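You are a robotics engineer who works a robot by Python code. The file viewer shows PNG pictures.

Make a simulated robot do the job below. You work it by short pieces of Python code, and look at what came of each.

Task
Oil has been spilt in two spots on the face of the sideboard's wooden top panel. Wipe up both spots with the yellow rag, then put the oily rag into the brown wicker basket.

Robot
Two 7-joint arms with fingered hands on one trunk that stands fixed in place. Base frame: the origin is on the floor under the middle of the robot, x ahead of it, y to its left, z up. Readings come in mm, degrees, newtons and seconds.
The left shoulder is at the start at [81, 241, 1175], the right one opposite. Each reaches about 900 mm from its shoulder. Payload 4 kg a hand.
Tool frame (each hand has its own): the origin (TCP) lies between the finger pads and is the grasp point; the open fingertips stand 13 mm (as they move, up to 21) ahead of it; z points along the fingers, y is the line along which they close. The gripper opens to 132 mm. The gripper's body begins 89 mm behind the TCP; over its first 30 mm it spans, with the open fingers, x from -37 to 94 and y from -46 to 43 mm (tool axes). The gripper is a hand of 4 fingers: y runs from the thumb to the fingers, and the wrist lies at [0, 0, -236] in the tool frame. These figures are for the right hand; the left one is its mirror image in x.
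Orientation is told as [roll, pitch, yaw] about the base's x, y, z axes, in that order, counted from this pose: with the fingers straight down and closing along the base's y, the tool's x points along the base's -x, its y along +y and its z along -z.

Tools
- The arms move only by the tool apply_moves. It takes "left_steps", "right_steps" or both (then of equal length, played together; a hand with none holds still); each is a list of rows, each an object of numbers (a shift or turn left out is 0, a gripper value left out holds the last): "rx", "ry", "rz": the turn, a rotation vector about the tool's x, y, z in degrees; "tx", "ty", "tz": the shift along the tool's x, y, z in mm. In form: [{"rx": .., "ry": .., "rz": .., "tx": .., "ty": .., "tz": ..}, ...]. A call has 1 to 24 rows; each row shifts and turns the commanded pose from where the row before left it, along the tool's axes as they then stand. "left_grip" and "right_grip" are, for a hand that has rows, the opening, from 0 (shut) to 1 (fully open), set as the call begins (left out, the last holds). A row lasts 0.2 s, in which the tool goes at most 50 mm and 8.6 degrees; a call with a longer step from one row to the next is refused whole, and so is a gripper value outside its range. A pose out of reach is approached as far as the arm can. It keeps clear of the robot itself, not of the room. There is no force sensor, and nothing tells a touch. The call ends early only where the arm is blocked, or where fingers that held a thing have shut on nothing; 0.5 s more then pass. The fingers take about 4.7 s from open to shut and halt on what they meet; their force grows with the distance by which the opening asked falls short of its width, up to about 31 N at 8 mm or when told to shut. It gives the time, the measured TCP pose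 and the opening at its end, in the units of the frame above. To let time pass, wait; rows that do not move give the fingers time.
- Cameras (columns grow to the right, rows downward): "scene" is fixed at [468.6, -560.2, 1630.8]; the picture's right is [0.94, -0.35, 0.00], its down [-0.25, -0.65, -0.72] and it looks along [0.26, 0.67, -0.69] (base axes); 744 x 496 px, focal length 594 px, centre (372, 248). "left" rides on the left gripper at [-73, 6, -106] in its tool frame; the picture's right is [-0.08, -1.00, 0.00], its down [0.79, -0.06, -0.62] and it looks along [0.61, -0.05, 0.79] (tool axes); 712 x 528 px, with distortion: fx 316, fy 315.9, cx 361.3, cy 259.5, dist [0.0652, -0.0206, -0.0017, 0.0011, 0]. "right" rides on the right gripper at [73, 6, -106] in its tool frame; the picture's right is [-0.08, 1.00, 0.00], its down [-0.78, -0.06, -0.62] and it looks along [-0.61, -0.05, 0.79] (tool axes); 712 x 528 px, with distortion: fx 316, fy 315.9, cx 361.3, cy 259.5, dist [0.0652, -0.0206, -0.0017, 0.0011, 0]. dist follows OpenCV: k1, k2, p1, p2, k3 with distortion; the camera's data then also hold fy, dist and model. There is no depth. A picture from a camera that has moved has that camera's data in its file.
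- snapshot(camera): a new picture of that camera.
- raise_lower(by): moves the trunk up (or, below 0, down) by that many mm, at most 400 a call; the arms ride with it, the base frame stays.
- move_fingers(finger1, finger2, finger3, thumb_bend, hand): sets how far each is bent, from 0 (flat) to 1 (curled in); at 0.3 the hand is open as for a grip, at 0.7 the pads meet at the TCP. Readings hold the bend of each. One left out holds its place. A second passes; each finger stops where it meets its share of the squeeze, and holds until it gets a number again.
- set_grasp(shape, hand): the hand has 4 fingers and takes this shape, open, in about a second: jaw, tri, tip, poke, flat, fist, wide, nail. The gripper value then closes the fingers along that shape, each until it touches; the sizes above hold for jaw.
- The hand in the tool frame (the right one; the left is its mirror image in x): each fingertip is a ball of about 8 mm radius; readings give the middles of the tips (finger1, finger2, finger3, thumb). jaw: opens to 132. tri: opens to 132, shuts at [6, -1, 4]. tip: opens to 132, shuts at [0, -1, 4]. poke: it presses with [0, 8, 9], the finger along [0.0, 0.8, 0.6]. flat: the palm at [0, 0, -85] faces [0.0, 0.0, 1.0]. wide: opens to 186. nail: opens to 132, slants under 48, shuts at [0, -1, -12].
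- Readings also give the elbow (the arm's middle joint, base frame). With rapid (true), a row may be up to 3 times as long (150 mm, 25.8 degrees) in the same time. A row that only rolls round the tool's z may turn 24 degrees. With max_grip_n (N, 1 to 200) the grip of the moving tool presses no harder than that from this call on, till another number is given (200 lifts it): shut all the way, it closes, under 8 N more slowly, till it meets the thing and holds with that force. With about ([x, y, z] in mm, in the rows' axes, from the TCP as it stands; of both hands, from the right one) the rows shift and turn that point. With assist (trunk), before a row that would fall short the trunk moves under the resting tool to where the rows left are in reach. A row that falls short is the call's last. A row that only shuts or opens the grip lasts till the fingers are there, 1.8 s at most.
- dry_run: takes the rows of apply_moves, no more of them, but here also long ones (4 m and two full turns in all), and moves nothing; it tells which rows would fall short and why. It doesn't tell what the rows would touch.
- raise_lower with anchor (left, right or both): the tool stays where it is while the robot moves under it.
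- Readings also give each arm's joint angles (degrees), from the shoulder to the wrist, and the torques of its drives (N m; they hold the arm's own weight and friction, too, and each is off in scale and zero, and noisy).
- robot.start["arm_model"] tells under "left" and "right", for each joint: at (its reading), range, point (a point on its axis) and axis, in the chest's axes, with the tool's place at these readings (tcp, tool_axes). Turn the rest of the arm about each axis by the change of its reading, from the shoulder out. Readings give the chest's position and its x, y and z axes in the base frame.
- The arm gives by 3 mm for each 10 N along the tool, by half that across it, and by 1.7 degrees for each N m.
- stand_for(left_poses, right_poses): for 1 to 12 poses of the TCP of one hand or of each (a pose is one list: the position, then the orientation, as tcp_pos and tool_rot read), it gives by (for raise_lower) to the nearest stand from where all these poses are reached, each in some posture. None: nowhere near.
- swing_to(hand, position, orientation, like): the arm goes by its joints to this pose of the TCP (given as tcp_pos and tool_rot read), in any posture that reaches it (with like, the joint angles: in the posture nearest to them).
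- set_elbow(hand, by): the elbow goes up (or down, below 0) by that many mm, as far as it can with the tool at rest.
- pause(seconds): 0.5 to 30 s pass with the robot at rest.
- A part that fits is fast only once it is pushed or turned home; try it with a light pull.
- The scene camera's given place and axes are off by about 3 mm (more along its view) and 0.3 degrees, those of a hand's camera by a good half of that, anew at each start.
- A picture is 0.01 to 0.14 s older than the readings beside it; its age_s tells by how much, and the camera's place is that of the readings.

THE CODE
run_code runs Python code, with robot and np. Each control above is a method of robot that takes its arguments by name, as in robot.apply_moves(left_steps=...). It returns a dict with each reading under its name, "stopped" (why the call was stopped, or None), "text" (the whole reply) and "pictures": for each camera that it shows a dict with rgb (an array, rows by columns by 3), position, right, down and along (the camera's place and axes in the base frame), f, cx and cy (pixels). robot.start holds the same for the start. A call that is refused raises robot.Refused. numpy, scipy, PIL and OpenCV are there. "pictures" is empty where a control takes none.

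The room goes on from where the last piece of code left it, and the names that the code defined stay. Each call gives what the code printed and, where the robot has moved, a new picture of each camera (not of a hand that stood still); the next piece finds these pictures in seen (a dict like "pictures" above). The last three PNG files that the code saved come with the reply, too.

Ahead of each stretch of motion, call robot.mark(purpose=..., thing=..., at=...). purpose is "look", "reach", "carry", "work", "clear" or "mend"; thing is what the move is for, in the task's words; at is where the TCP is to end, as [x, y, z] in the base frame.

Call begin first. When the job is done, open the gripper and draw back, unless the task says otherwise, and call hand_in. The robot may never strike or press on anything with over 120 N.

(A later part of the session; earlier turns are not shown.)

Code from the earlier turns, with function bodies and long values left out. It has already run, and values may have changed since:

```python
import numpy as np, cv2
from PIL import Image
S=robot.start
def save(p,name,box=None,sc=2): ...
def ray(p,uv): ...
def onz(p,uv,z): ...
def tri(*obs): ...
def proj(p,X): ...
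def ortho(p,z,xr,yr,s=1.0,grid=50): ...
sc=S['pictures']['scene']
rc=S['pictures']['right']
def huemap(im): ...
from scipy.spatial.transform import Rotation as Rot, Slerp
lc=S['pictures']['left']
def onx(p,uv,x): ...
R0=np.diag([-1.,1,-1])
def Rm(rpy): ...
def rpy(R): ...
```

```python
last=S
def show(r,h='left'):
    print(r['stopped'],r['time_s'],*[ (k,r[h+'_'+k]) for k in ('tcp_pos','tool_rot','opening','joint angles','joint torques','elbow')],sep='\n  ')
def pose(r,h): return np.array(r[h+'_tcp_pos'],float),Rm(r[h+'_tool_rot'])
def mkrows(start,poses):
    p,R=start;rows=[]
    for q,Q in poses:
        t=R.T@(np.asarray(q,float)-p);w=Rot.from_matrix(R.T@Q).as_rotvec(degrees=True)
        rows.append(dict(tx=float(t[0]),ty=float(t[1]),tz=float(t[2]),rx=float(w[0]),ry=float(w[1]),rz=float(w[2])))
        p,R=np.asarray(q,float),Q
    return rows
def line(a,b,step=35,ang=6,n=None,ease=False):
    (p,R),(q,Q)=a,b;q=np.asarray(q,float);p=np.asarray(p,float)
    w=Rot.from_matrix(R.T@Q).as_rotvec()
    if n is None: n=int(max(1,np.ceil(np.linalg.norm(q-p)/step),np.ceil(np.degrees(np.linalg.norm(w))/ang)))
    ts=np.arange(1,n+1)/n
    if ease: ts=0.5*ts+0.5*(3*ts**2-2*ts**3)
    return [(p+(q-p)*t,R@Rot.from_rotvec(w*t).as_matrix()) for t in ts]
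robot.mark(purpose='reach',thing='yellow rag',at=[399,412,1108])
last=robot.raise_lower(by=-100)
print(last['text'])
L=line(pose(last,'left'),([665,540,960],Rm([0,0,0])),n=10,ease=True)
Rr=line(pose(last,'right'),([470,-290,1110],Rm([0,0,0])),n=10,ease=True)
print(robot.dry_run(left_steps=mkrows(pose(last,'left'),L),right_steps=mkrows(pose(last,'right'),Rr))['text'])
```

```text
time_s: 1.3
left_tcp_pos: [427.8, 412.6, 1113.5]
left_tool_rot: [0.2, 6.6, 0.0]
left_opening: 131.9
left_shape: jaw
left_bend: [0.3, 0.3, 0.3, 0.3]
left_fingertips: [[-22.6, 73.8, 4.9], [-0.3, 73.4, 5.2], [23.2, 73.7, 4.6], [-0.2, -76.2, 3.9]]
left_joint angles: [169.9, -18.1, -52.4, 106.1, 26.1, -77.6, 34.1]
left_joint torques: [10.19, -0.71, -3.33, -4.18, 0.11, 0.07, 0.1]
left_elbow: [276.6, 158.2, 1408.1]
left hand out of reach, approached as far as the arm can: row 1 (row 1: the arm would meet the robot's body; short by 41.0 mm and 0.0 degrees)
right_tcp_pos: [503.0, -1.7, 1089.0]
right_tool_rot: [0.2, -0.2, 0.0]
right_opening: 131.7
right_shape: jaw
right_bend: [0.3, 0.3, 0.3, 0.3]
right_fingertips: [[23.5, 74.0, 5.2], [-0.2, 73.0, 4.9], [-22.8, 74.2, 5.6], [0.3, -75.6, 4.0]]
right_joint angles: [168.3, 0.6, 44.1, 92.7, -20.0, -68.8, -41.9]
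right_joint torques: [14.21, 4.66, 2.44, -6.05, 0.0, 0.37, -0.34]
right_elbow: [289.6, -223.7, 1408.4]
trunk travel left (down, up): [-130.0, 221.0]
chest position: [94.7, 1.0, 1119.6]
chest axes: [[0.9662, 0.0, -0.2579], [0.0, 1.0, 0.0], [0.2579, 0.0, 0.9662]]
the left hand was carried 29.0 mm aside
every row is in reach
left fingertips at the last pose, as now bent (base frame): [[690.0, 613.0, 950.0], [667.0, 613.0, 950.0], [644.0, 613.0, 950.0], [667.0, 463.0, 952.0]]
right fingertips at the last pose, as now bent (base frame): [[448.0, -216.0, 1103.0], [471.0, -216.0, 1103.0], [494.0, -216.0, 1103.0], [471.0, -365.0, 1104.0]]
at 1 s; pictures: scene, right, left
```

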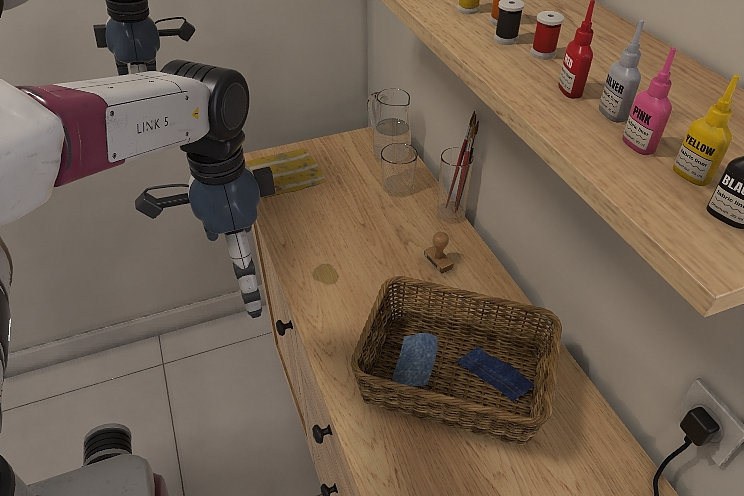

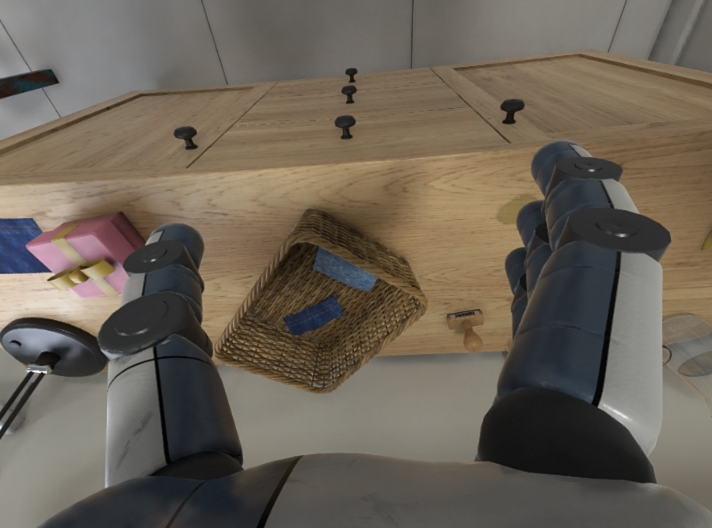

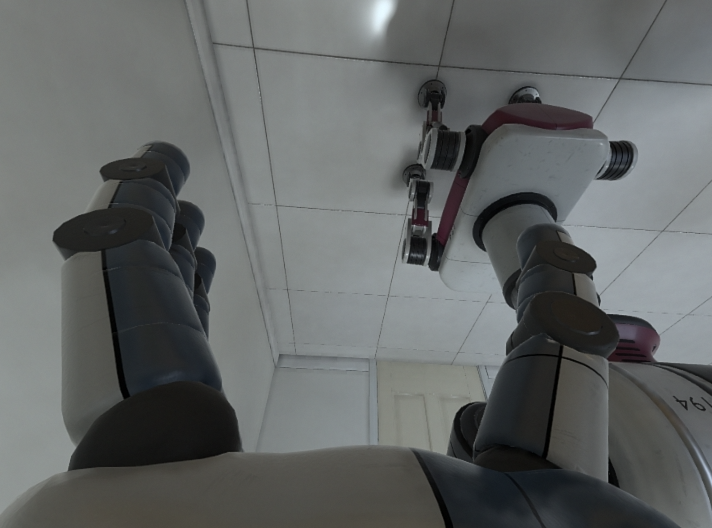

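```python
P1=dict(seen)
robot.mark(purpose='reach',thing='yellow rag',at=[665,540,960])
last=robot.apply_moves(left_steps=mkrows(pose(last,'left'),L),right_steps=mkrows(pose(last,'right'),Rr),left_grip=0.58)
print(last['text'])
```

```text
time_s: 3.7
left_tcp_pos: [665.2, 538.9, 955.2]
left_tool_rot: [-0.1, 0.4, 0.0]
left_opening: 76.9
left_shape: jaw
left_bend: [0.47, 0.47, 0.47, 0.48]
left_fingertips: [[-22.8, 46.4, 5.5], [-0.6, 46.7, 6.4], [22.7, 45.5, 6.2], [0.6, -48.1, 3.7]]
left_joint angles: [130.7, 13.3, -45.0, 46.5, 35.5, -77.6, 47.7]
left_joint torques: [19.59, -3.86, -2.93, -4.63, 0.15, 0.0, 0.03]
left_elbow: [425.0, 342.8, 1235.3]
right_tcp_pos: [471.2, -290.2, 1109.3]
right_tool_rot: [0.0, 0.0, 0.0]
right_opening: 131.7
right_shape: jaw
right_bend: [0.3, 0.3, 0.3, 0.3]
right_fingertips: [[23.5, 74.0, 5.2], [-0.2, 73.0, 4.9], [-22.8, 74.2, 5.6], [0.3, -75.6, 4.0]]
right_joint angles: [158.7, 56.6, 64.0, 110.7, -57.0, -99.4, -39.8]
right_joint torques: [12.81, -7.44, 5.32, -3.76, 0.03, 0.21, -0.27]
right_elbow: [253.2, -515.4, 1276.8]
left joints allow a turn about the tool's z of: [240.0, -130.0]
right joints allow a turn about the tool's z of: [210.0, -140.0]
trunk travel left (down, up): [-130.0, 221.0]
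chest position: [96.9, -0.5, 1119.1]
chest axes: [[0.9656, -0.0001, -0.26], [0.0, 1.0, -0.0001], [0.26, 0.0001, 0.9656]]
at 4 s; pictures: scene, right, left
```

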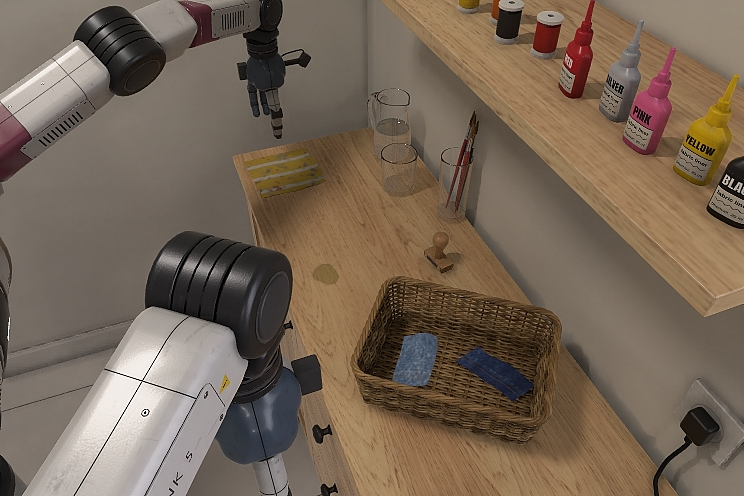

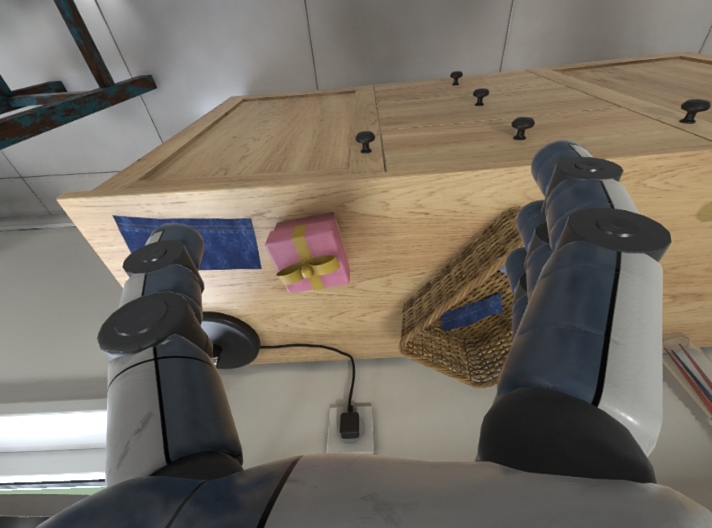

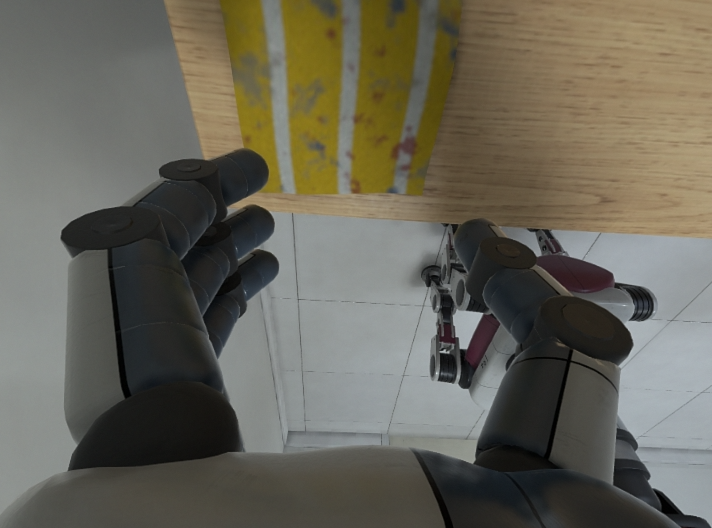

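```python
P2=dict(seen)
a=ortho(P2['scene'],810,(520,1050),(-800,750),1.0);b=ortho(P2['right'],810,(520,1050),(-800,750),1.0)
Image.fromarray(np.vstack([a,b])).save('a.png')
a=ortho(P2['scene'],810,(550,800),(420,680),3.0);b=ortho(P2['left'],810,(550,800),(420,680),3.0)
Image.fromarray(np.hstack([a,b])).save('b.png')
save(P2['left'],'c.png',(130,0,712,280),2.5)
```

```text
at 4 s; pictures: a.png, b.png, c.png
```

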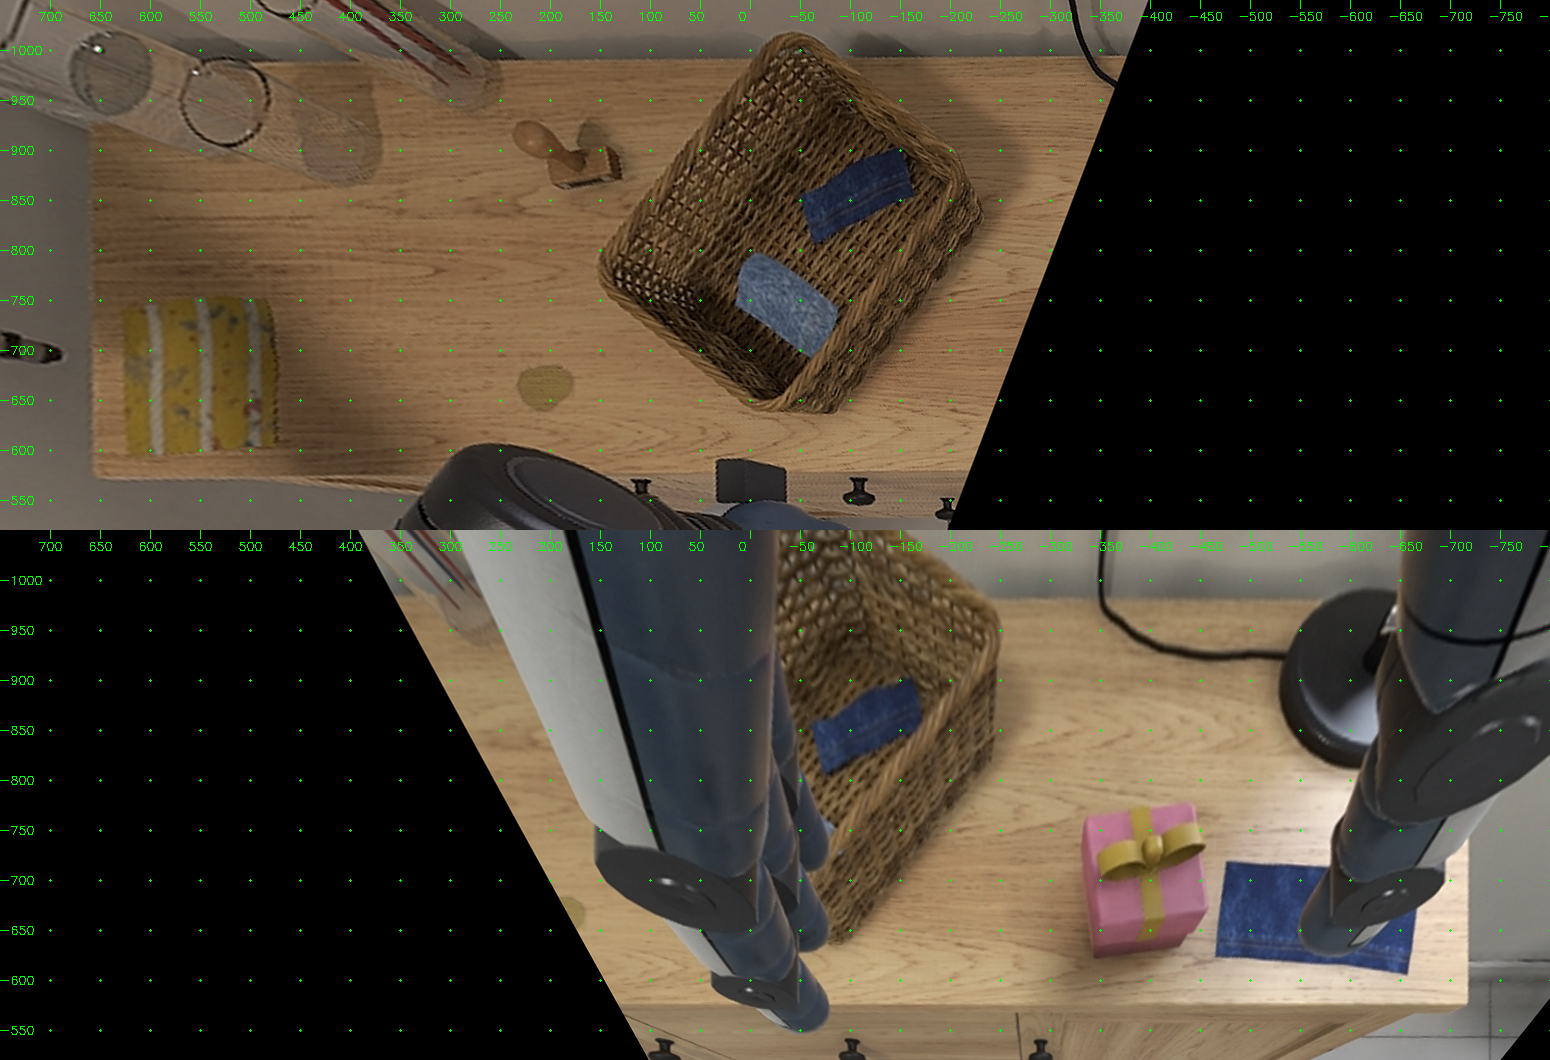

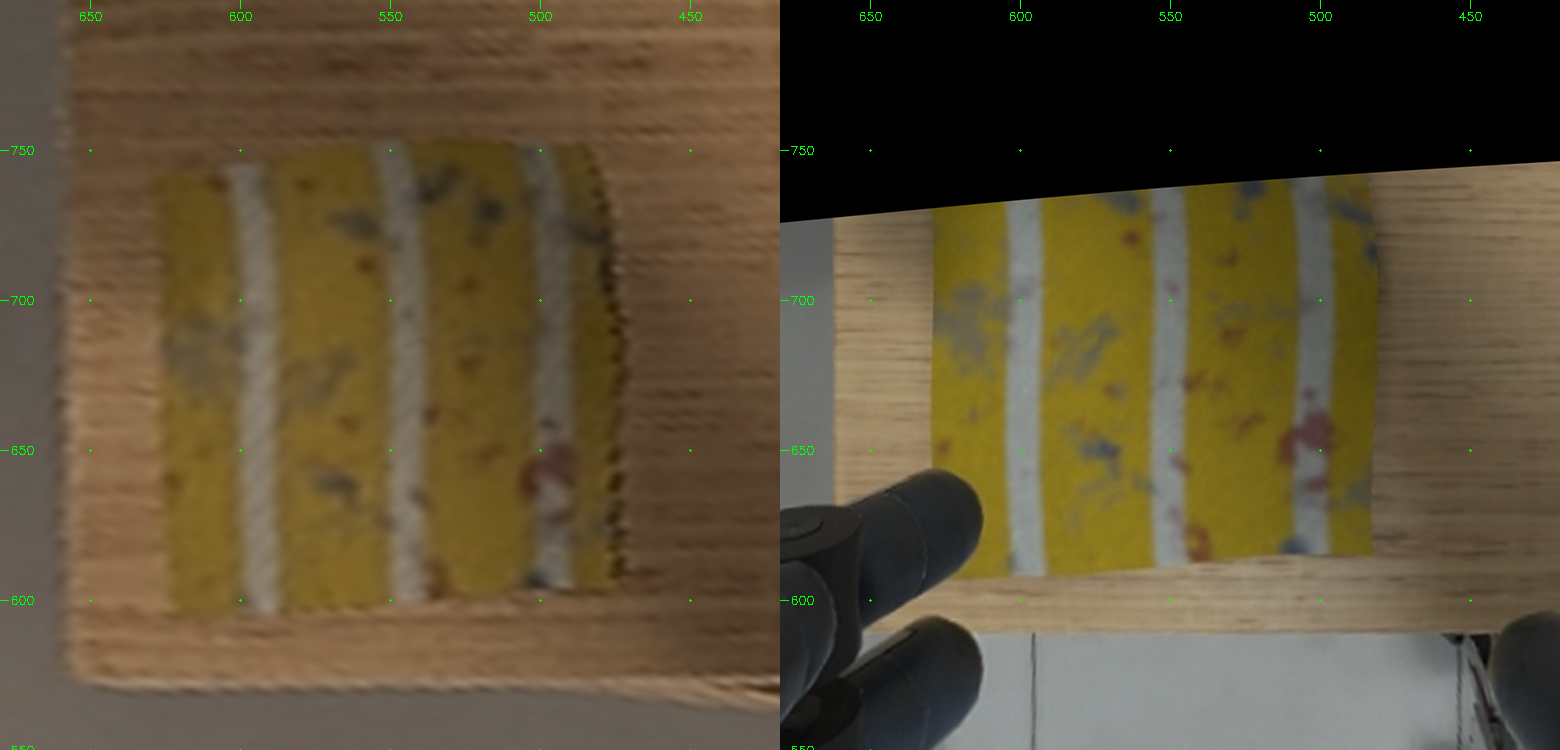

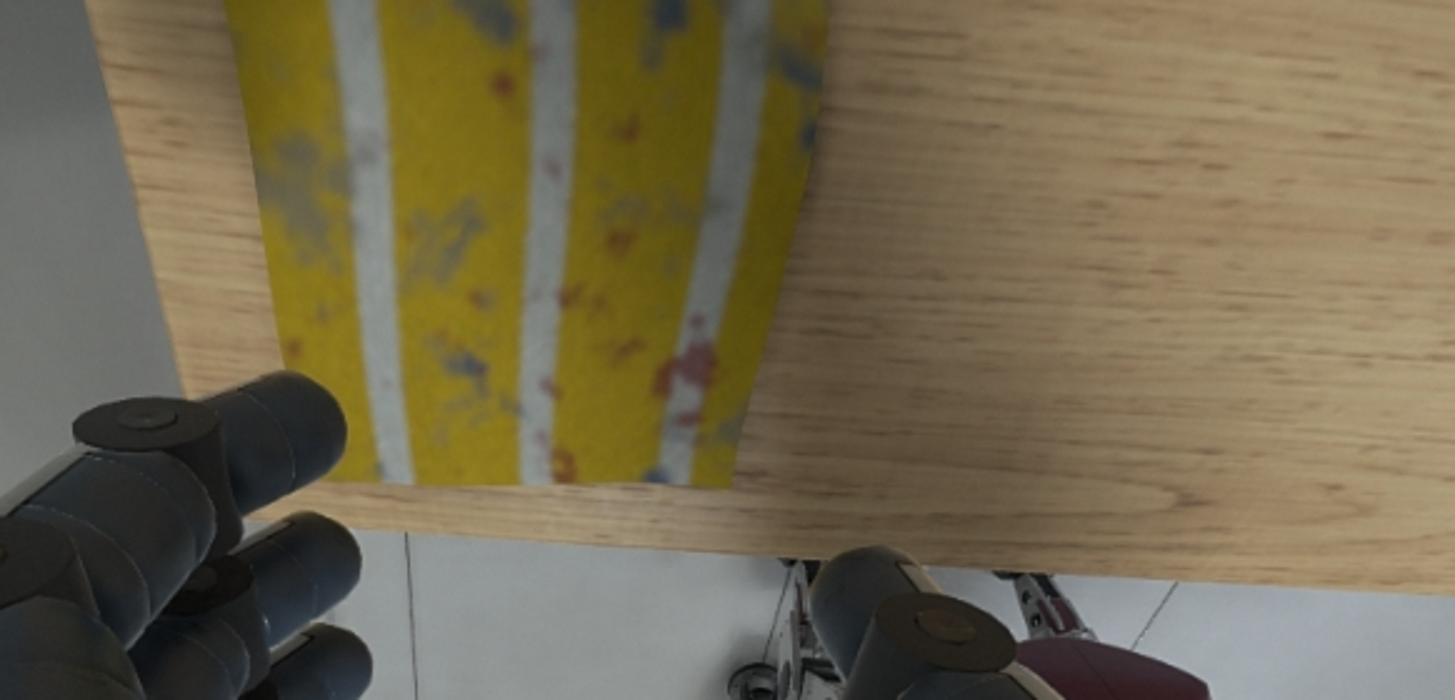

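```python
from scipy.optimize import least_squares
def hp(im):
    g=np.log(im.astype(np.float32).mean(-1)+10)
    return cv2.GaussianBlur(g,(0,0),2.5)-cv2.GaussianBlur(g,(0,0),14)
def match(pa,pb,z,pts,half=22,srch=16,thr=0.6):
    out=[];s=2.0
    for (x,y) in pts:
        A=ortho(pa,z,(x-half-10,x+half+10),(y-half-10,y+half+10),s,0);B=ortho(pb,z,(x-half-srch,x+half+srch),(y-half-srch,y+half+srch),s,0)
        if (A.sum(-1)==0).any() or (B.sum(-1)==0).any(): continue
        A=hp(A)[20:-20,20:-20];B=hp(B)
        r=cv2.matchTemplate(B,A,cv2.TM_CCOEFF_NORMED);_,m,_,(c,rw)=cv2.minMaxLoc(r)
        if m<thr or min(c,rw)==0 or max(c,rw)>=r.shape[0]-1: continue
        dx=-(rw/s-srch);dy=-(c/s-srch)
        out.append((proj(pa,[x,y,z]),proj(pb,[x+dx,y+dy,z]),m,(x,y,dx,dy)))
    return out
views=dict(s=sc,r0=rc,r1=P1['right'],r2=P2['right'],l2=P2['left'],s2=P2['scene'])
g=lambda xs,ys:[(x,y) for x in xs for y in ys]
regA=g((615,650,690,730,770,810),(110,150,190))+g((610,),(60,20,-20,-60,-100,-140))+g((930,),(50,80))
regB=g((615,650,690),(-200,-240))+g((610,),(-280,-160,-120))+g((640,),(-470,))
regL=g((630,660,690),(490,520,550,580,610))
regW=g((630,660,690),(420,380,340,300))
M=[]
for a,b,reg,dz in (('s','r0',regA+regB,0),('r0','r1',regA+regB,0),('r0','r2',regB,0),('r1','r2',regB,0),('s','r2',regB+g((780,),(-260,))+g((850,900),(-290,)),0),('s2','l2',regL,4),('s2','l2',regW,0)):
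    m=match(views[a],views[b],803,reg)
    print(a,b,[(q[3],round(q[2],2)) for q in m])
    M+=[(a,b,q[0],q[1],dz) for q in m]
```

```text
s r0 [((615, 110, 0.5, -6.5), 0.97), ((615, 150, 1.0, -6.5), 0.95), ((615, 190, 1.0, -7.5), 0.97), ((650, 110, -0.0, -7.0), 0.93), ((650, 150, 0.5, -7.5), 0.91), ((650, 190, 1.0, -7.5), 0.97), ((690, 150, 0.5, -8.0), 0.92), ((690, 190, 0.5, -8.0), 0.97), ((730, 190, 0.5, -8.5), 0.88), ((770, 190, -0.0, -9.0), 0.94), ((810, 190, -1.0, -9.5), 0.89), ((610, 60, -0.0, -6.0), 0.95), ((610, 20, -0.0, -6.0), 0.95), ((610, -20, -0.5, -5.5), 0.92), ((610, -60, -1.0, -5.5), 0.91), ((610, -100, -1.0, -5.0), 0.93), ((610, -140, -1.5, -4.5), 0.96), ((650, -200, -2.5, -4.5), 0.94), ((690, -200, -3.0, -5.0), 0.86), ((610, -160, -1.5, -4.5), 0.95), ((610, -120, -1.5, -4.5), 0.95)]
r0 r1 [((615, 110, -0.5, 1.5), 0.98), ((615, 150, -0.5, 1.5), 0.97), ((650, 110, -0.5, 1.5), 0.95), ((650, 150, -0.5, 1.5), 0.97), ((690, 110, -0.5, 1.5), 0.93), ((690, 150, -0.5, 1.5), 0.93), ((730, 110, -0.5, 2.0), 0.89), ((730, 150, -1.0, 1.5), 0.88), ((770, 110, -0.5, 2.0), 0.98), ((770, 150, -0.5, 2.0), 0.95), ((810, 110, -0.5, 1.5), 0.87), ((810, 150, -1.0, 2.0), 0.88), ((610, 60, -0.5, 1.0), 0.96), ((610, 20, -0.0, 1.0), 0.96), ((610, -20, -0.0, 1.0), 0.96), ((610, -60, -0.0, 1.5), 0.92), ((610, -100, -0.0, 1.0), 0.94), ((610, -140, 0.5, 1.0), 0.94), ((930, 80, -1.0, 2.5), 0.94), ((615, -200, 0.5, 1.0), 0.98), ((615, -240, 0.5, 1.5), 0.97), ((650, -200, 0.5, 1.5), 0.97), ((690, -200, 0.5, 1.5), 0.86), ((610, -280, 0.5, 1.5), 0.98), ((610, -160, 0.5, 1.5), 0.94), ((610, -120, 0.5, 1.0), 0.91)]
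r0 r2 [((615, -200, 1.0, -3.0), 0.95), ((615, -240, 1.0, -3.5), 0.92), ((650, -200, 1.0, -3.0), 0.95), ((650, -240, 1.0, -3.5), 0.88), ((690, -200, 1.0, -3.5), 0.87), ((690, -240, 1.0, -3.5), 0.91), ((610, -280, 1.0, -3.5), 0.96), ((610, -160, 1.0, -3.0), 0.96), ((610, -120, 1.0, -3.0), 0.94), ((640, -470, 0.5, -2.5), 0.78)]
r1 r2 [((615, -200, 1.0, -4.5), 0.94), ((615, -240, 0.5, -5.0), 0.91), ((650, -200, 0.5, -4.5), 0.95), ((690, -200, 0.5, -4.5), 0.86), ((610, -280, 0.5, -4.5), 0.95), ((610, -160, 1.0, -4.5), 0.96), ((610, -120, 1.0, -4.5), 0.93)]
s r2 [((650, -200, -1.5, -7.5), 0.96), ((690, -200, -2.0, -8.0), 0.9), ((610, -160, -0.5, -7.5), 0.95), ((610, -120, -0.5, -7.5), 0.94), ((900, -290, -5.0, -8.5), 0.81)]
s2 l2 [((630, 490, 7.0, -2.0), 0.69), ((630, 520, 7.0, -2.5), 0.92), ((630, 550, 7.5, -3.0), 0.95), ((630, 580, 8.0, -3.0), 0.86), ((660, 490, 6.5, -3.0), 0.74), ((660, 520, 6.5, -3.5), 0.9), ((660, 550, 7.0, -3.0), 0.96), ((660, 580, 7.5, -3.0), 0.85), ((660, 610, 8.0, -3.5), 0.96), ((690, 490, 6.5, -4.5), 0.77), ((690, 520, 6.0, -4.0), 0.93), ((690, 550, 7.0, -3.5), 0.95), ((690, 580, 7.5, -3.5), 0.91), ((690, 610, 7.0, -3.5), 0.93)]
s2 l2 [((630, 420, 7.0, -0.0), 0.93), ((630, 380, 7.0, 0.5), 0.94), ((630, 340, 6.5, 1.0), 0.95), ((660, 420, 6.5, -0.0), 0.89), ((660, 380, 6.5, -0.0), 0.87), ((660, 340, 6.0, 0.5), 0.87), ((690, 420, 6.5, -0.5), 0.82), ((690, 380, 6.0, -0.0), 0.86)]
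at 4 s; pictures: none, as the robot has not moved
```

```python
def corr(p,c):
    A=np.stack([p['right'],p['down'],p['along']],1)
    q=dict(p);q['position']=np.array(p['position'])+A@c[:3]
    B=A@Rot.from_rotvec(np.radians(c[3:])).as_matrix()
    q['right'],q['down'],q['along']=B.T
    return q
def solve(M,views):
    def cams(v): return {k:corr(p,v[2+6*'srl'.index(k[0]):][:6]) for k,p in views.items()}
    def res(v):
        C=cams(v);r=[]
        for a,b,ua,ub,dz in M:
            z=v[0]+(v[1] if dz else 0)
            r+=list((onz(C[a],ua,z)-onz(C[b],ub,z))[:2]/1.0)
        r+=list(v[2:8]/[3,3,5,.3,.3,.3])+list(v[8:14]/[1.7,1.7,2.5,.17,.17,.17])+list(v[14:20]/[1.7,1.7,2.5,.17,.17,.17])
        return np.array(r)
    o=least_squares(res,np.r_[803,3,np.zeros(18)],loss='soft_l1',diff_step=None,x_scale=1)
    cov=np.linalg.inv(o.jac.T@o.jac)
    print(o.x.round(2),np.sqrt(np.diag(cov))[:2],np.std(o.fun[:-18]))
    return o.x,cams(o.x)
v,C=solve(M,views);ZT=v[0]
a=ortho(C['s2'],ZT+v[1],(550,800),(420,680),3.0);b=ortho(C['l2'],ZT+v[1],(550,800),(420,680),3.0)
Image.fromarray(np.hstack([a,b])).save('b.png')
Image.fromarray(ortho(C['s2'],ZT,(520,1050),(-350,700),1.5)).save('a.png')
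```

```text
[ 7.9918e+02  1.3200e+00  5.5000e-01  2.2200e+00 -1.9900e+00 -4.0000e-02
  2.2000e-01  1.3000e-01  3.4000e-01  8.0000e-01 -9.5000e-01 -1.0000e-01
  4.0000e-01 -1.4000e-01 -3.7000e-01  3.7000e-01  1.1600e+00 -4.0000e-02
  6.0000e-02 -1.5000e-01] [1.68699885 0.56216837] 0.6318790752803788
at 4 s; pictures: b.png, a.png
```

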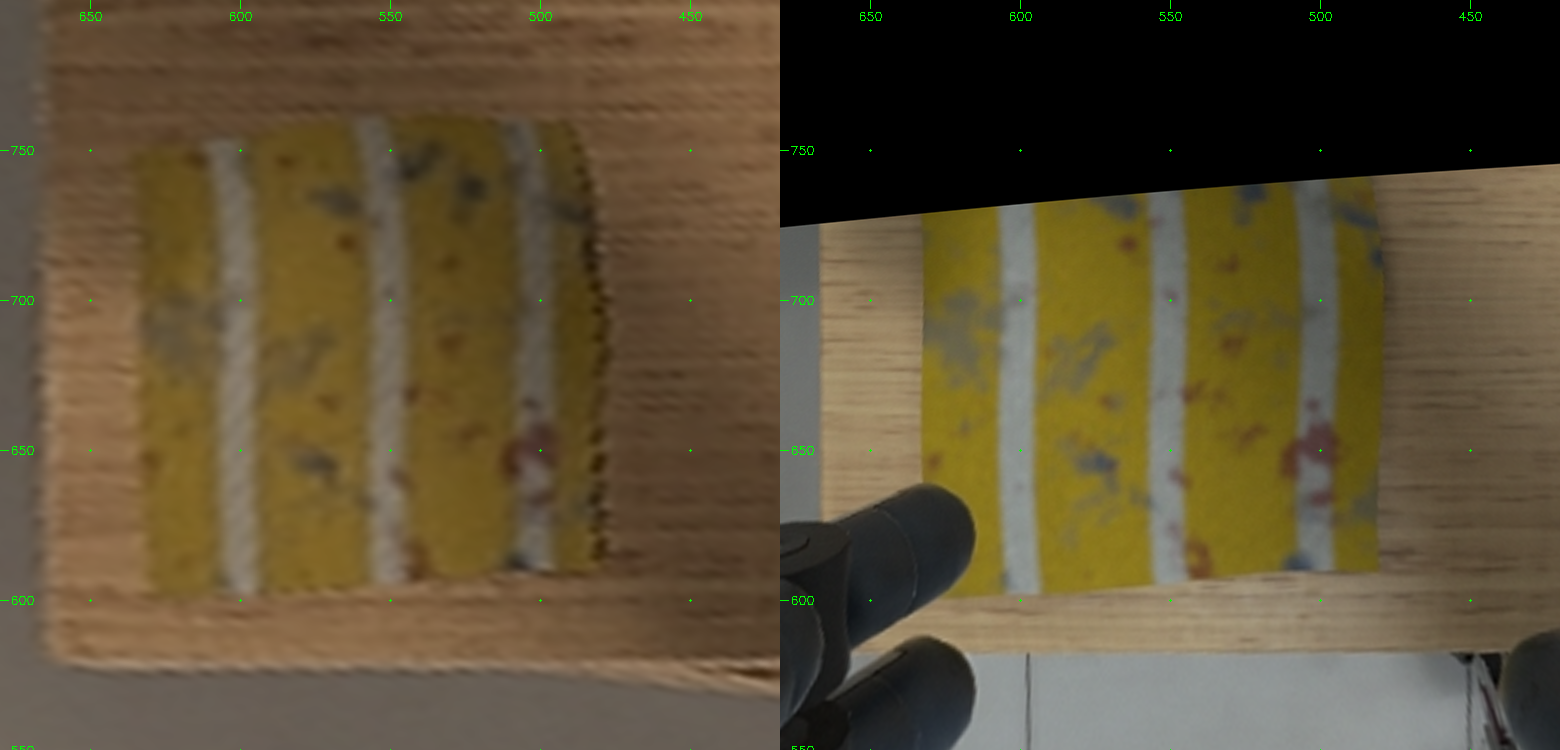

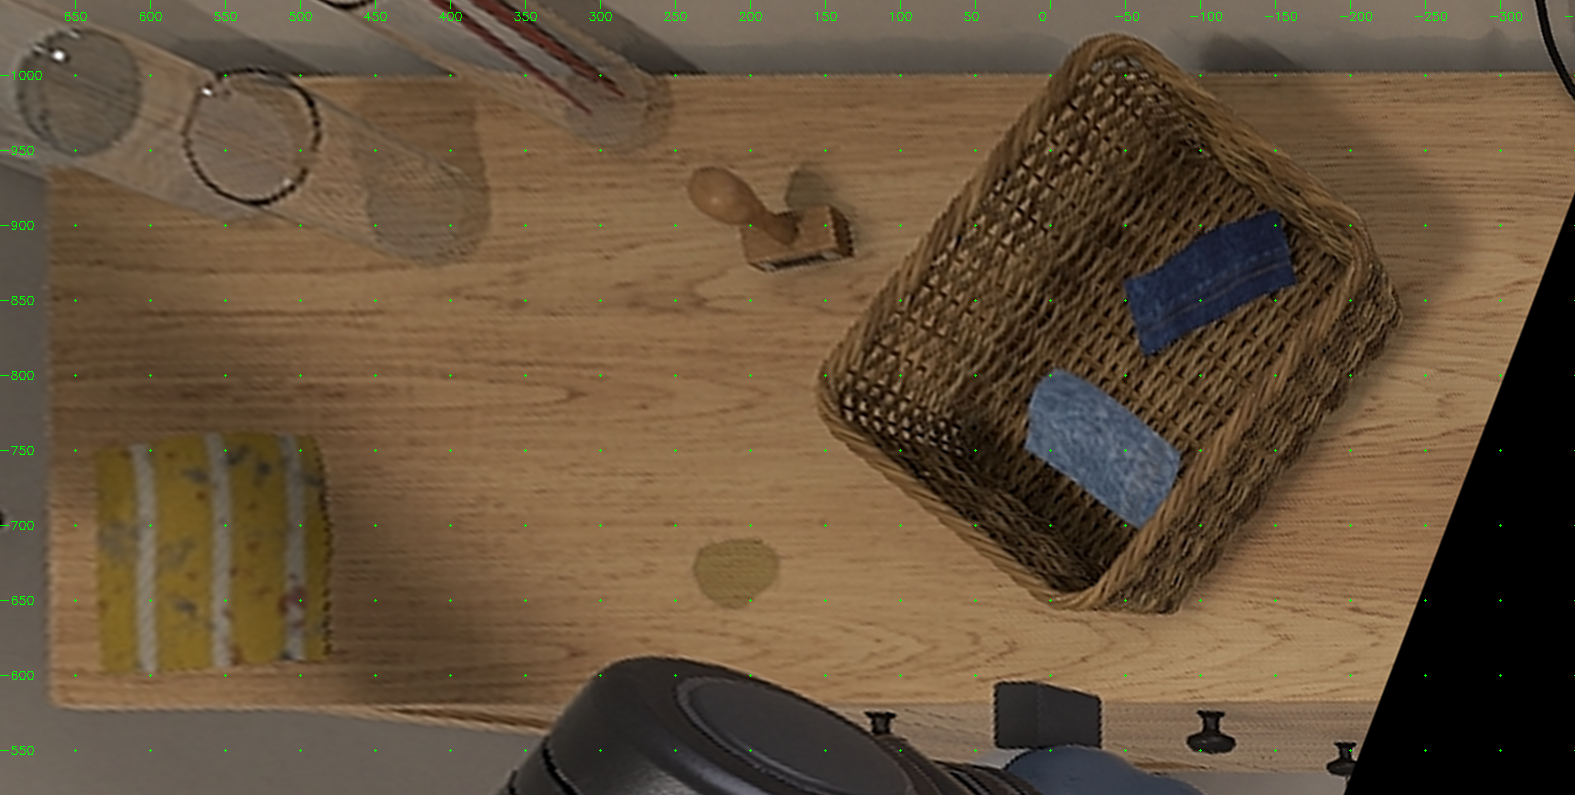

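```python
CS=v[2:8];CR=v[8:14];CL=v[14:20]
robot.mark(purpose='reach',thing='yellow rag',at=[682,556,813])
st=pose(last,'left')
L=line(st,([682,556,828],Rm([1.0,0,0])),n=6,ease=True)
rows=mkrows(st,L)
d=robot.dry_run(left_steps=rows)['text'];print(d)
if 'every row is in reach' in d:
    last=robot.apply_moves(left_steps=rows);show(last);print(last['left_fingertips'],last['chest position'])
```

```text
every row is in reach
left fingertips at the last pose, as now bent (base frame): [[707.0, 602.0, 823.0], [684.0, 602.0, 823.0], [661.0, 602.0, 823.0], [684.0, 508.0, 823.0]]
None
  5.2
  ('tcp_pos', [682.2, 556.7, 825.9])
  ('tool_rot', [0.9, 0.1, 0.1])
  ('opening', 76.9)
  ('joint angles', [114.9, 18.6, -39.4, 35.4, 37.4, -70.2, 50.2])
  ('joint torques', [20.88, -2.27, -2.37, -3.98, 0.14, 0.11, 0.01])
  ('elbow', [435.9, 368.2, 1145.8])
[[-22.8, 46.4, 5.5], [-0.6, 46.7, 6.4], [22.7, 45.5, 6.2], [0.6, -48.1, 3.7]] [97.4, -0.5, 1118.9]
at 5 s; pictures: scene, left
```

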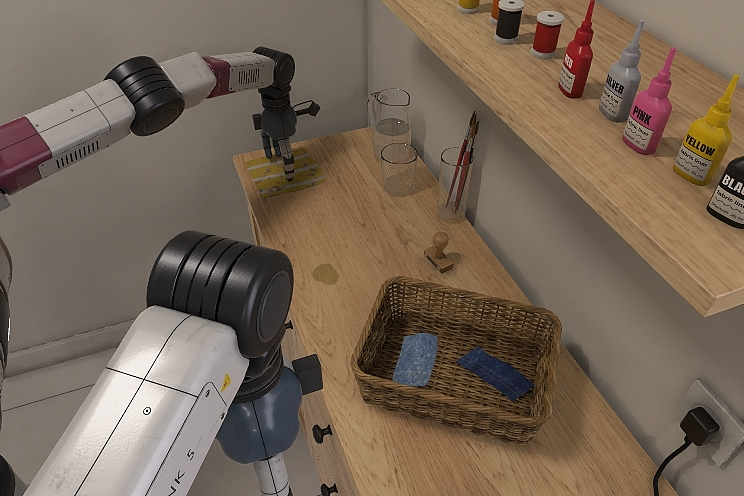

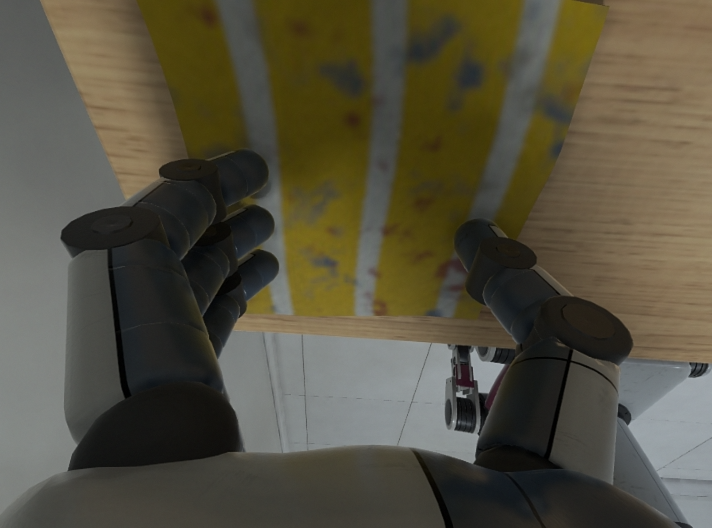

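```python
P3=dict(seen);views['l3']=P3['left']
for a,b,reg,dz in (('l2','l3',g((650,670,690,700),(545,555,565)),4),('l2','l3',g((660,680,700),(440,420,400)),0),('s2','l3',g((650,690,720),(545,565)),4),('s2','l3',g((660,690,720),(440,420)),0)):
    m=match(views[a],views[b],800,reg,half=16,srch=12)
    print(a,b,[(q[3],round(q[2],2)) for q in m])
    M+=[(a,b,q[0],q[1],dz) for q in m]
v,C=solve(M,views)
a=ortho(C['l2'],800,(550,800),(420,680),3.0);b=ortho(C['l3'],800,(550,800),(420,680),3.0)
Image.fromarray(np.hstack([a,b])).save('b.png')
```

```text
l2 l3 [((650, 545, -0.0, 1.0), 1.0), ((650, 555, -0.0, 1.0), 1.0), ((650, 565, -0.0, 1.0), 1.0), ((670, 545, -0.0, 1.0), 1.0), ((670, 555, -0.0, 1.0), 1.0), ((670, 565, -0.0, 1.0), 0.99), ((690, 545, -0.0, 1.0), 1.0), ((690, 555, -0.0, 1.0), 0.99), ((690, 565, -0.0, 1.0), 0.99), ((700, 545, -0.0, 1.0), 1.0), ((700, 555, -0.5, 1.0), 0.99), ((700, 565, -0.5, 1.0), 0.97)]
l2 l3 []
s2 l3 [((650, 545, 5.5, -6.5), 0.97), ((650, 565, 6.0, -6.0), 0.93), ((690, 545, 5.5, -6.5), 0.95), ((690, 565, 5.0, -6.0), 0.94), ((720, 545, 5.0, -7.0), 0.88), ((720, 565, 5.5, -7.0), 0.93)]
s2 l3 [((660, 440, 5.5, -4.0), 0.78)]
[ 7.9874e+02  1.2400e+00  9.2000e-01  2.9700e+00 -1.4000e+00  0.0000e+00
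  1.9000e-01  1.3000e-01  5.3000e-01  6.5000e-01 -6.9000e-01 -9.0000e-02
  4.3000e-01 -1.4000e-01 -3.0000e-01  7.8000e-01  3.7000e-01 -2.0000e-02
 -1.4000e-01 -3.2000e-01] [1.60623326 0.40642834] 0.5849436170508225
at 5 s; pictures: b.png
```

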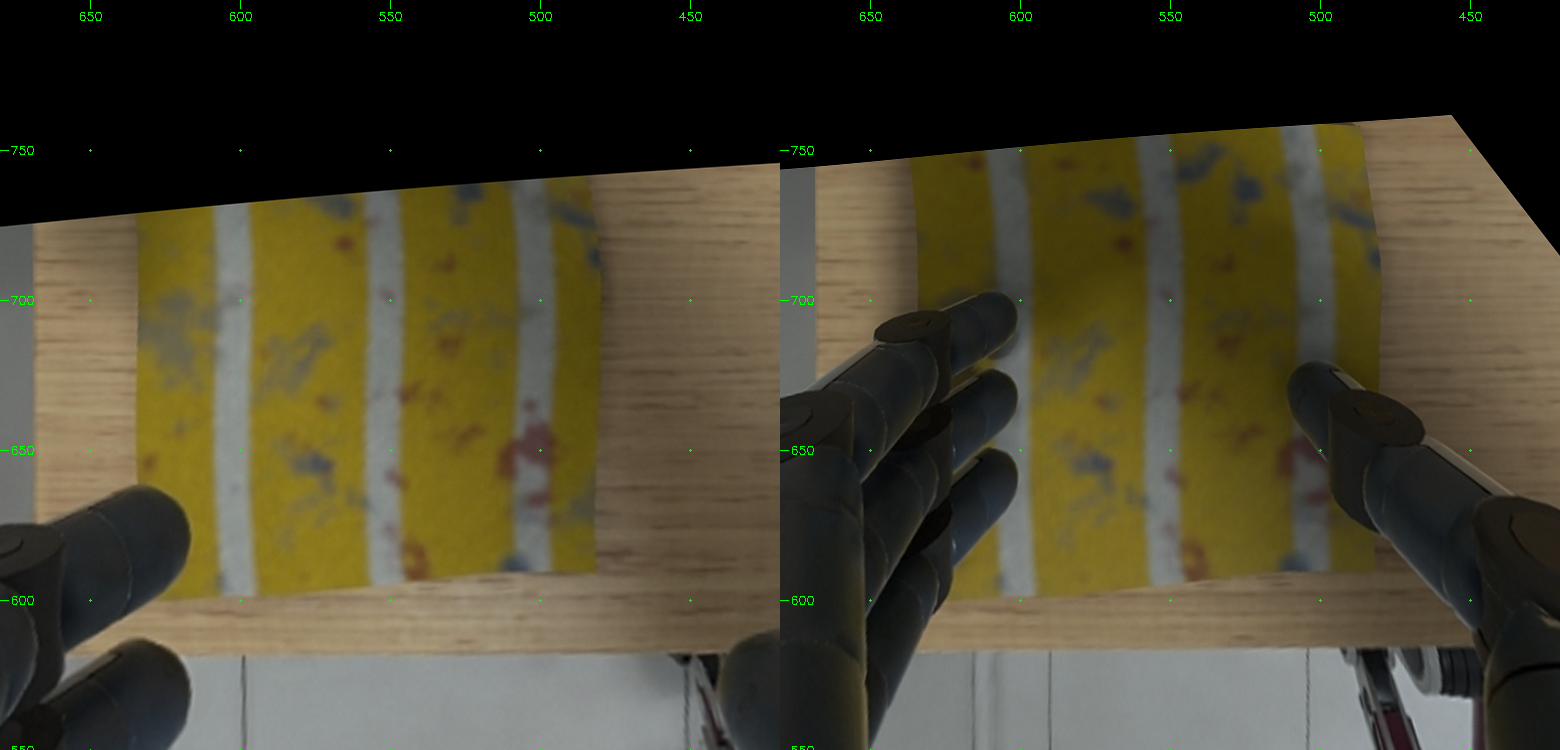

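```python
CS=v[2:8];CR=v[8:14];CL=v[14:20];ZT=v[0]
def rel(ds,h='left',**kw):
    global last
    p,R=pose(last,h);ps=[]
    for d in ds:
        p=p+np.array(d,float);ps.append((p,R))
    last=robot.apply_moves(**{h+'_steps':mkrows(pose(last,h),ps)},**kw)
    show(last,h);print(last[h+'_fingertips'],last[h+'_bend'],last['chest position'])
rel([(0,0,-7),(0,0,-4.5),(0,0,-2.5)])
```

```text
None
  6.0
  ('tcp_pos', [681.9, 555.2, 814.5])
  ('tool_rot', [0.9, 0.0, 0.0])
  ('opening', 76.9)
  ('joint angles', [113.5, 18.9, -38.8, 34.6, 37.6, -69.4, 50.3])
  ('joint torques', [19.76, -1.23, -2.2, -4.03, 0.15, 0.03, 0.02])
  ('elbow', [433.5, 369.8, 1136.4])
[[-22.8, 46.4, 5.5], [-0.6, 46.7, 6.4], [22.7, 45.5, 6.2], [0.6, -48.1, 3.7]] [0.47, 0.47, 0.47, 0.48] [97.1, -0.6, 1119.0]
at 6 s; pictures: scene, left
```

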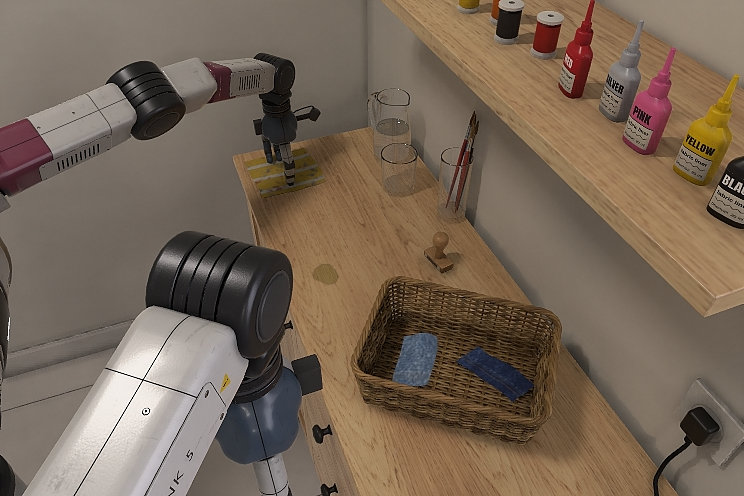

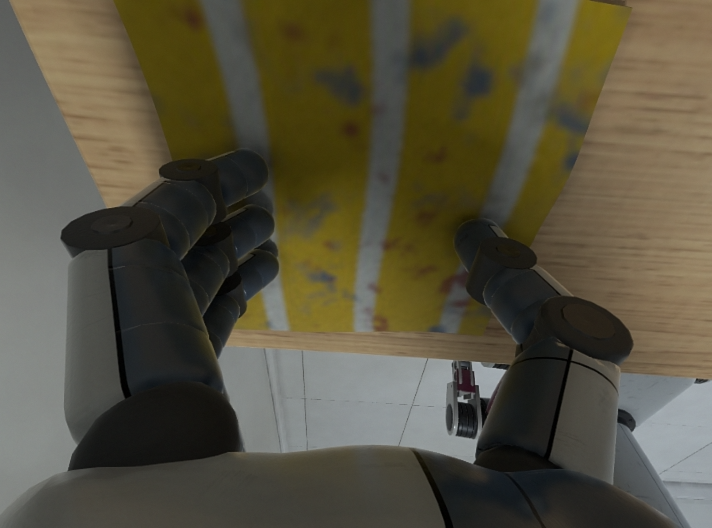

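```python
rel([(0,0,-2)])
if last['left_tcp_pos'][2]>813.2 or last['left_joint torques'][0]<18.5:
    last=robot.apply_moves(left_steps=[{}],left_grip=0.0)
    show(last);print(last['left_fingertips'],last['left_bend'])
```

```text
None
  6.5
  ('tcp_pos', [682.6, 555.8, 815.0])
  ('tool_rot', [1.0, -0.2, 0.0])
  ('opening', 76.3)
  ('joint angles', [113.2, 19.0, -38.7, 34.3, 37.7, -69.3, 50.4])
  ('joint torques', [17.76, -1.65, -2.15, -2.55, 0.04, 0.12, 0.11])
  ('elbow', [434.5, 371.3, 1133.6])
[[-22.8, 46.4, 5.5], [-0.6, 46.7, 6.4], [22.0, 46.4, 5.0], [0.6, -47.1, 3.5]] [0.47, 0.47, 0.47, 0.47] [96.6, -1.0, 1119.2]
None
  10.8
  ('tcp_pos', [684.2, 555.8, 816.6])
  ('tool_rot', [1.1, -0.3, 0.0])
  ('opening', 0.1)
  ('joint angles', [113.2, 19.0, -38.7, 34.0, 37.6, -69.5, 50.6])
  ('joint torques', [15.86, -0.61, -2.51, -1.64, -0.26, 0.39, 0.08])
  ('elbow', [434.5, 371.3, 1133.6])
[[-23.2, -14.9, -3.0], [-0.2, 6.9, 6.7], [23.3, -15.3, -3.0], [0.4, -10.4, 1.1]] [0.8, 0.7, 0.8, 0.68]
at 11 s; pictures: scene, left
```

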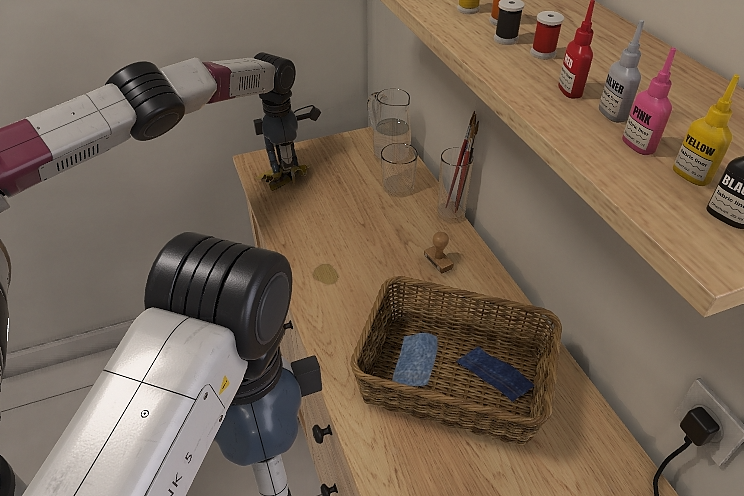

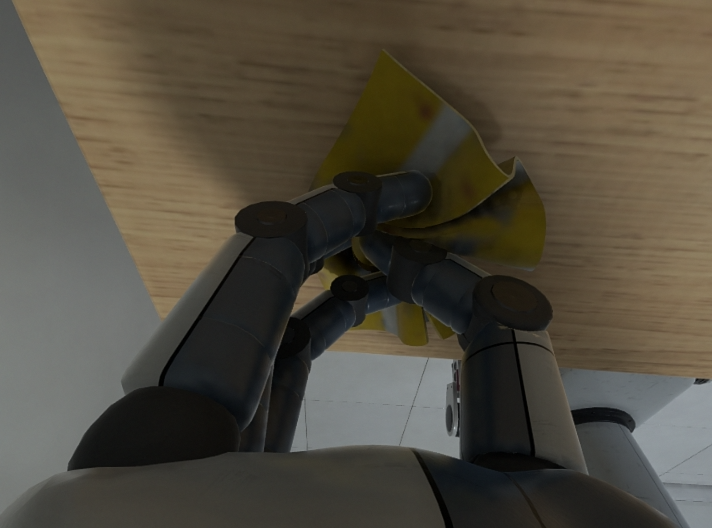

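```python
P4=dict(seen)
save(P4['scene'],'a.png',(230,120,340,210),10)
save(P4['left'],'b.png',(250,20,600,380),3)
print(last['text'])
```

```text
time_s: 10.8
left_tcp_pos: [684.2, 555.8, 816.6]
left_tool_rot: [1.1, -0.3, 0.0]
left_opening: 0.1
left_shape: jaw
left_bend: [0.8, 0.7, 0.8, 0.68]
left_fingertips: [[-23.2, -14.9, -3.0], [-0.2, 6.9, 6.7], [23.3, -15.3, -3.0], [0.4, -10.4, 1.1]]
left_joint angles: [113.2, 19.0, -38.7, 34.0, 37.6, -69.5, 50.6]
left_joint torques: [15.86, -0.61, -2.51, -1.64, -0.26, 0.39, 0.08]
left_elbow: [434.5, 371.3, 1133.6]
right_tcp_pos: [470.8, -291.7, 1108.8]
right_tool_rot: [0.0, 0.0, -0.1]
right_opening: 131.7
right_shape: jaw
right_bend: [0.3, 0.3, 0.3, 0.3]
right_fingertips: [[23.5, 74.0, 5.2], [-0.2, 73.0, 4.9], [-22.8, 74.2, 5.6], [0.3, -75.6, 4.0]]
right_joint angles: [158.7, 56.5, 63.9, 110.7, -57.0, -99.5, -39.8]
right_joint torques: [12.41, -7.08, 5.63, -3.94, 0.02, 0.29, -0.34]
right_elbow: [256.5, -511.9, 1278.5]
left joints allow a turn about the tool's z of: [230.0, -120.0]
trunk travel left (down, up): [-130.0, 221.0]
chest position: [96.8, -0.1, 1119.3]
chest axes: [[0.9658, 0.0002, -0.2593], [0.0, 1.0, 0.0007], [0.2593, -0.0007, 0.9658]]
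at 11 s; pictures: a.png, b.png
```

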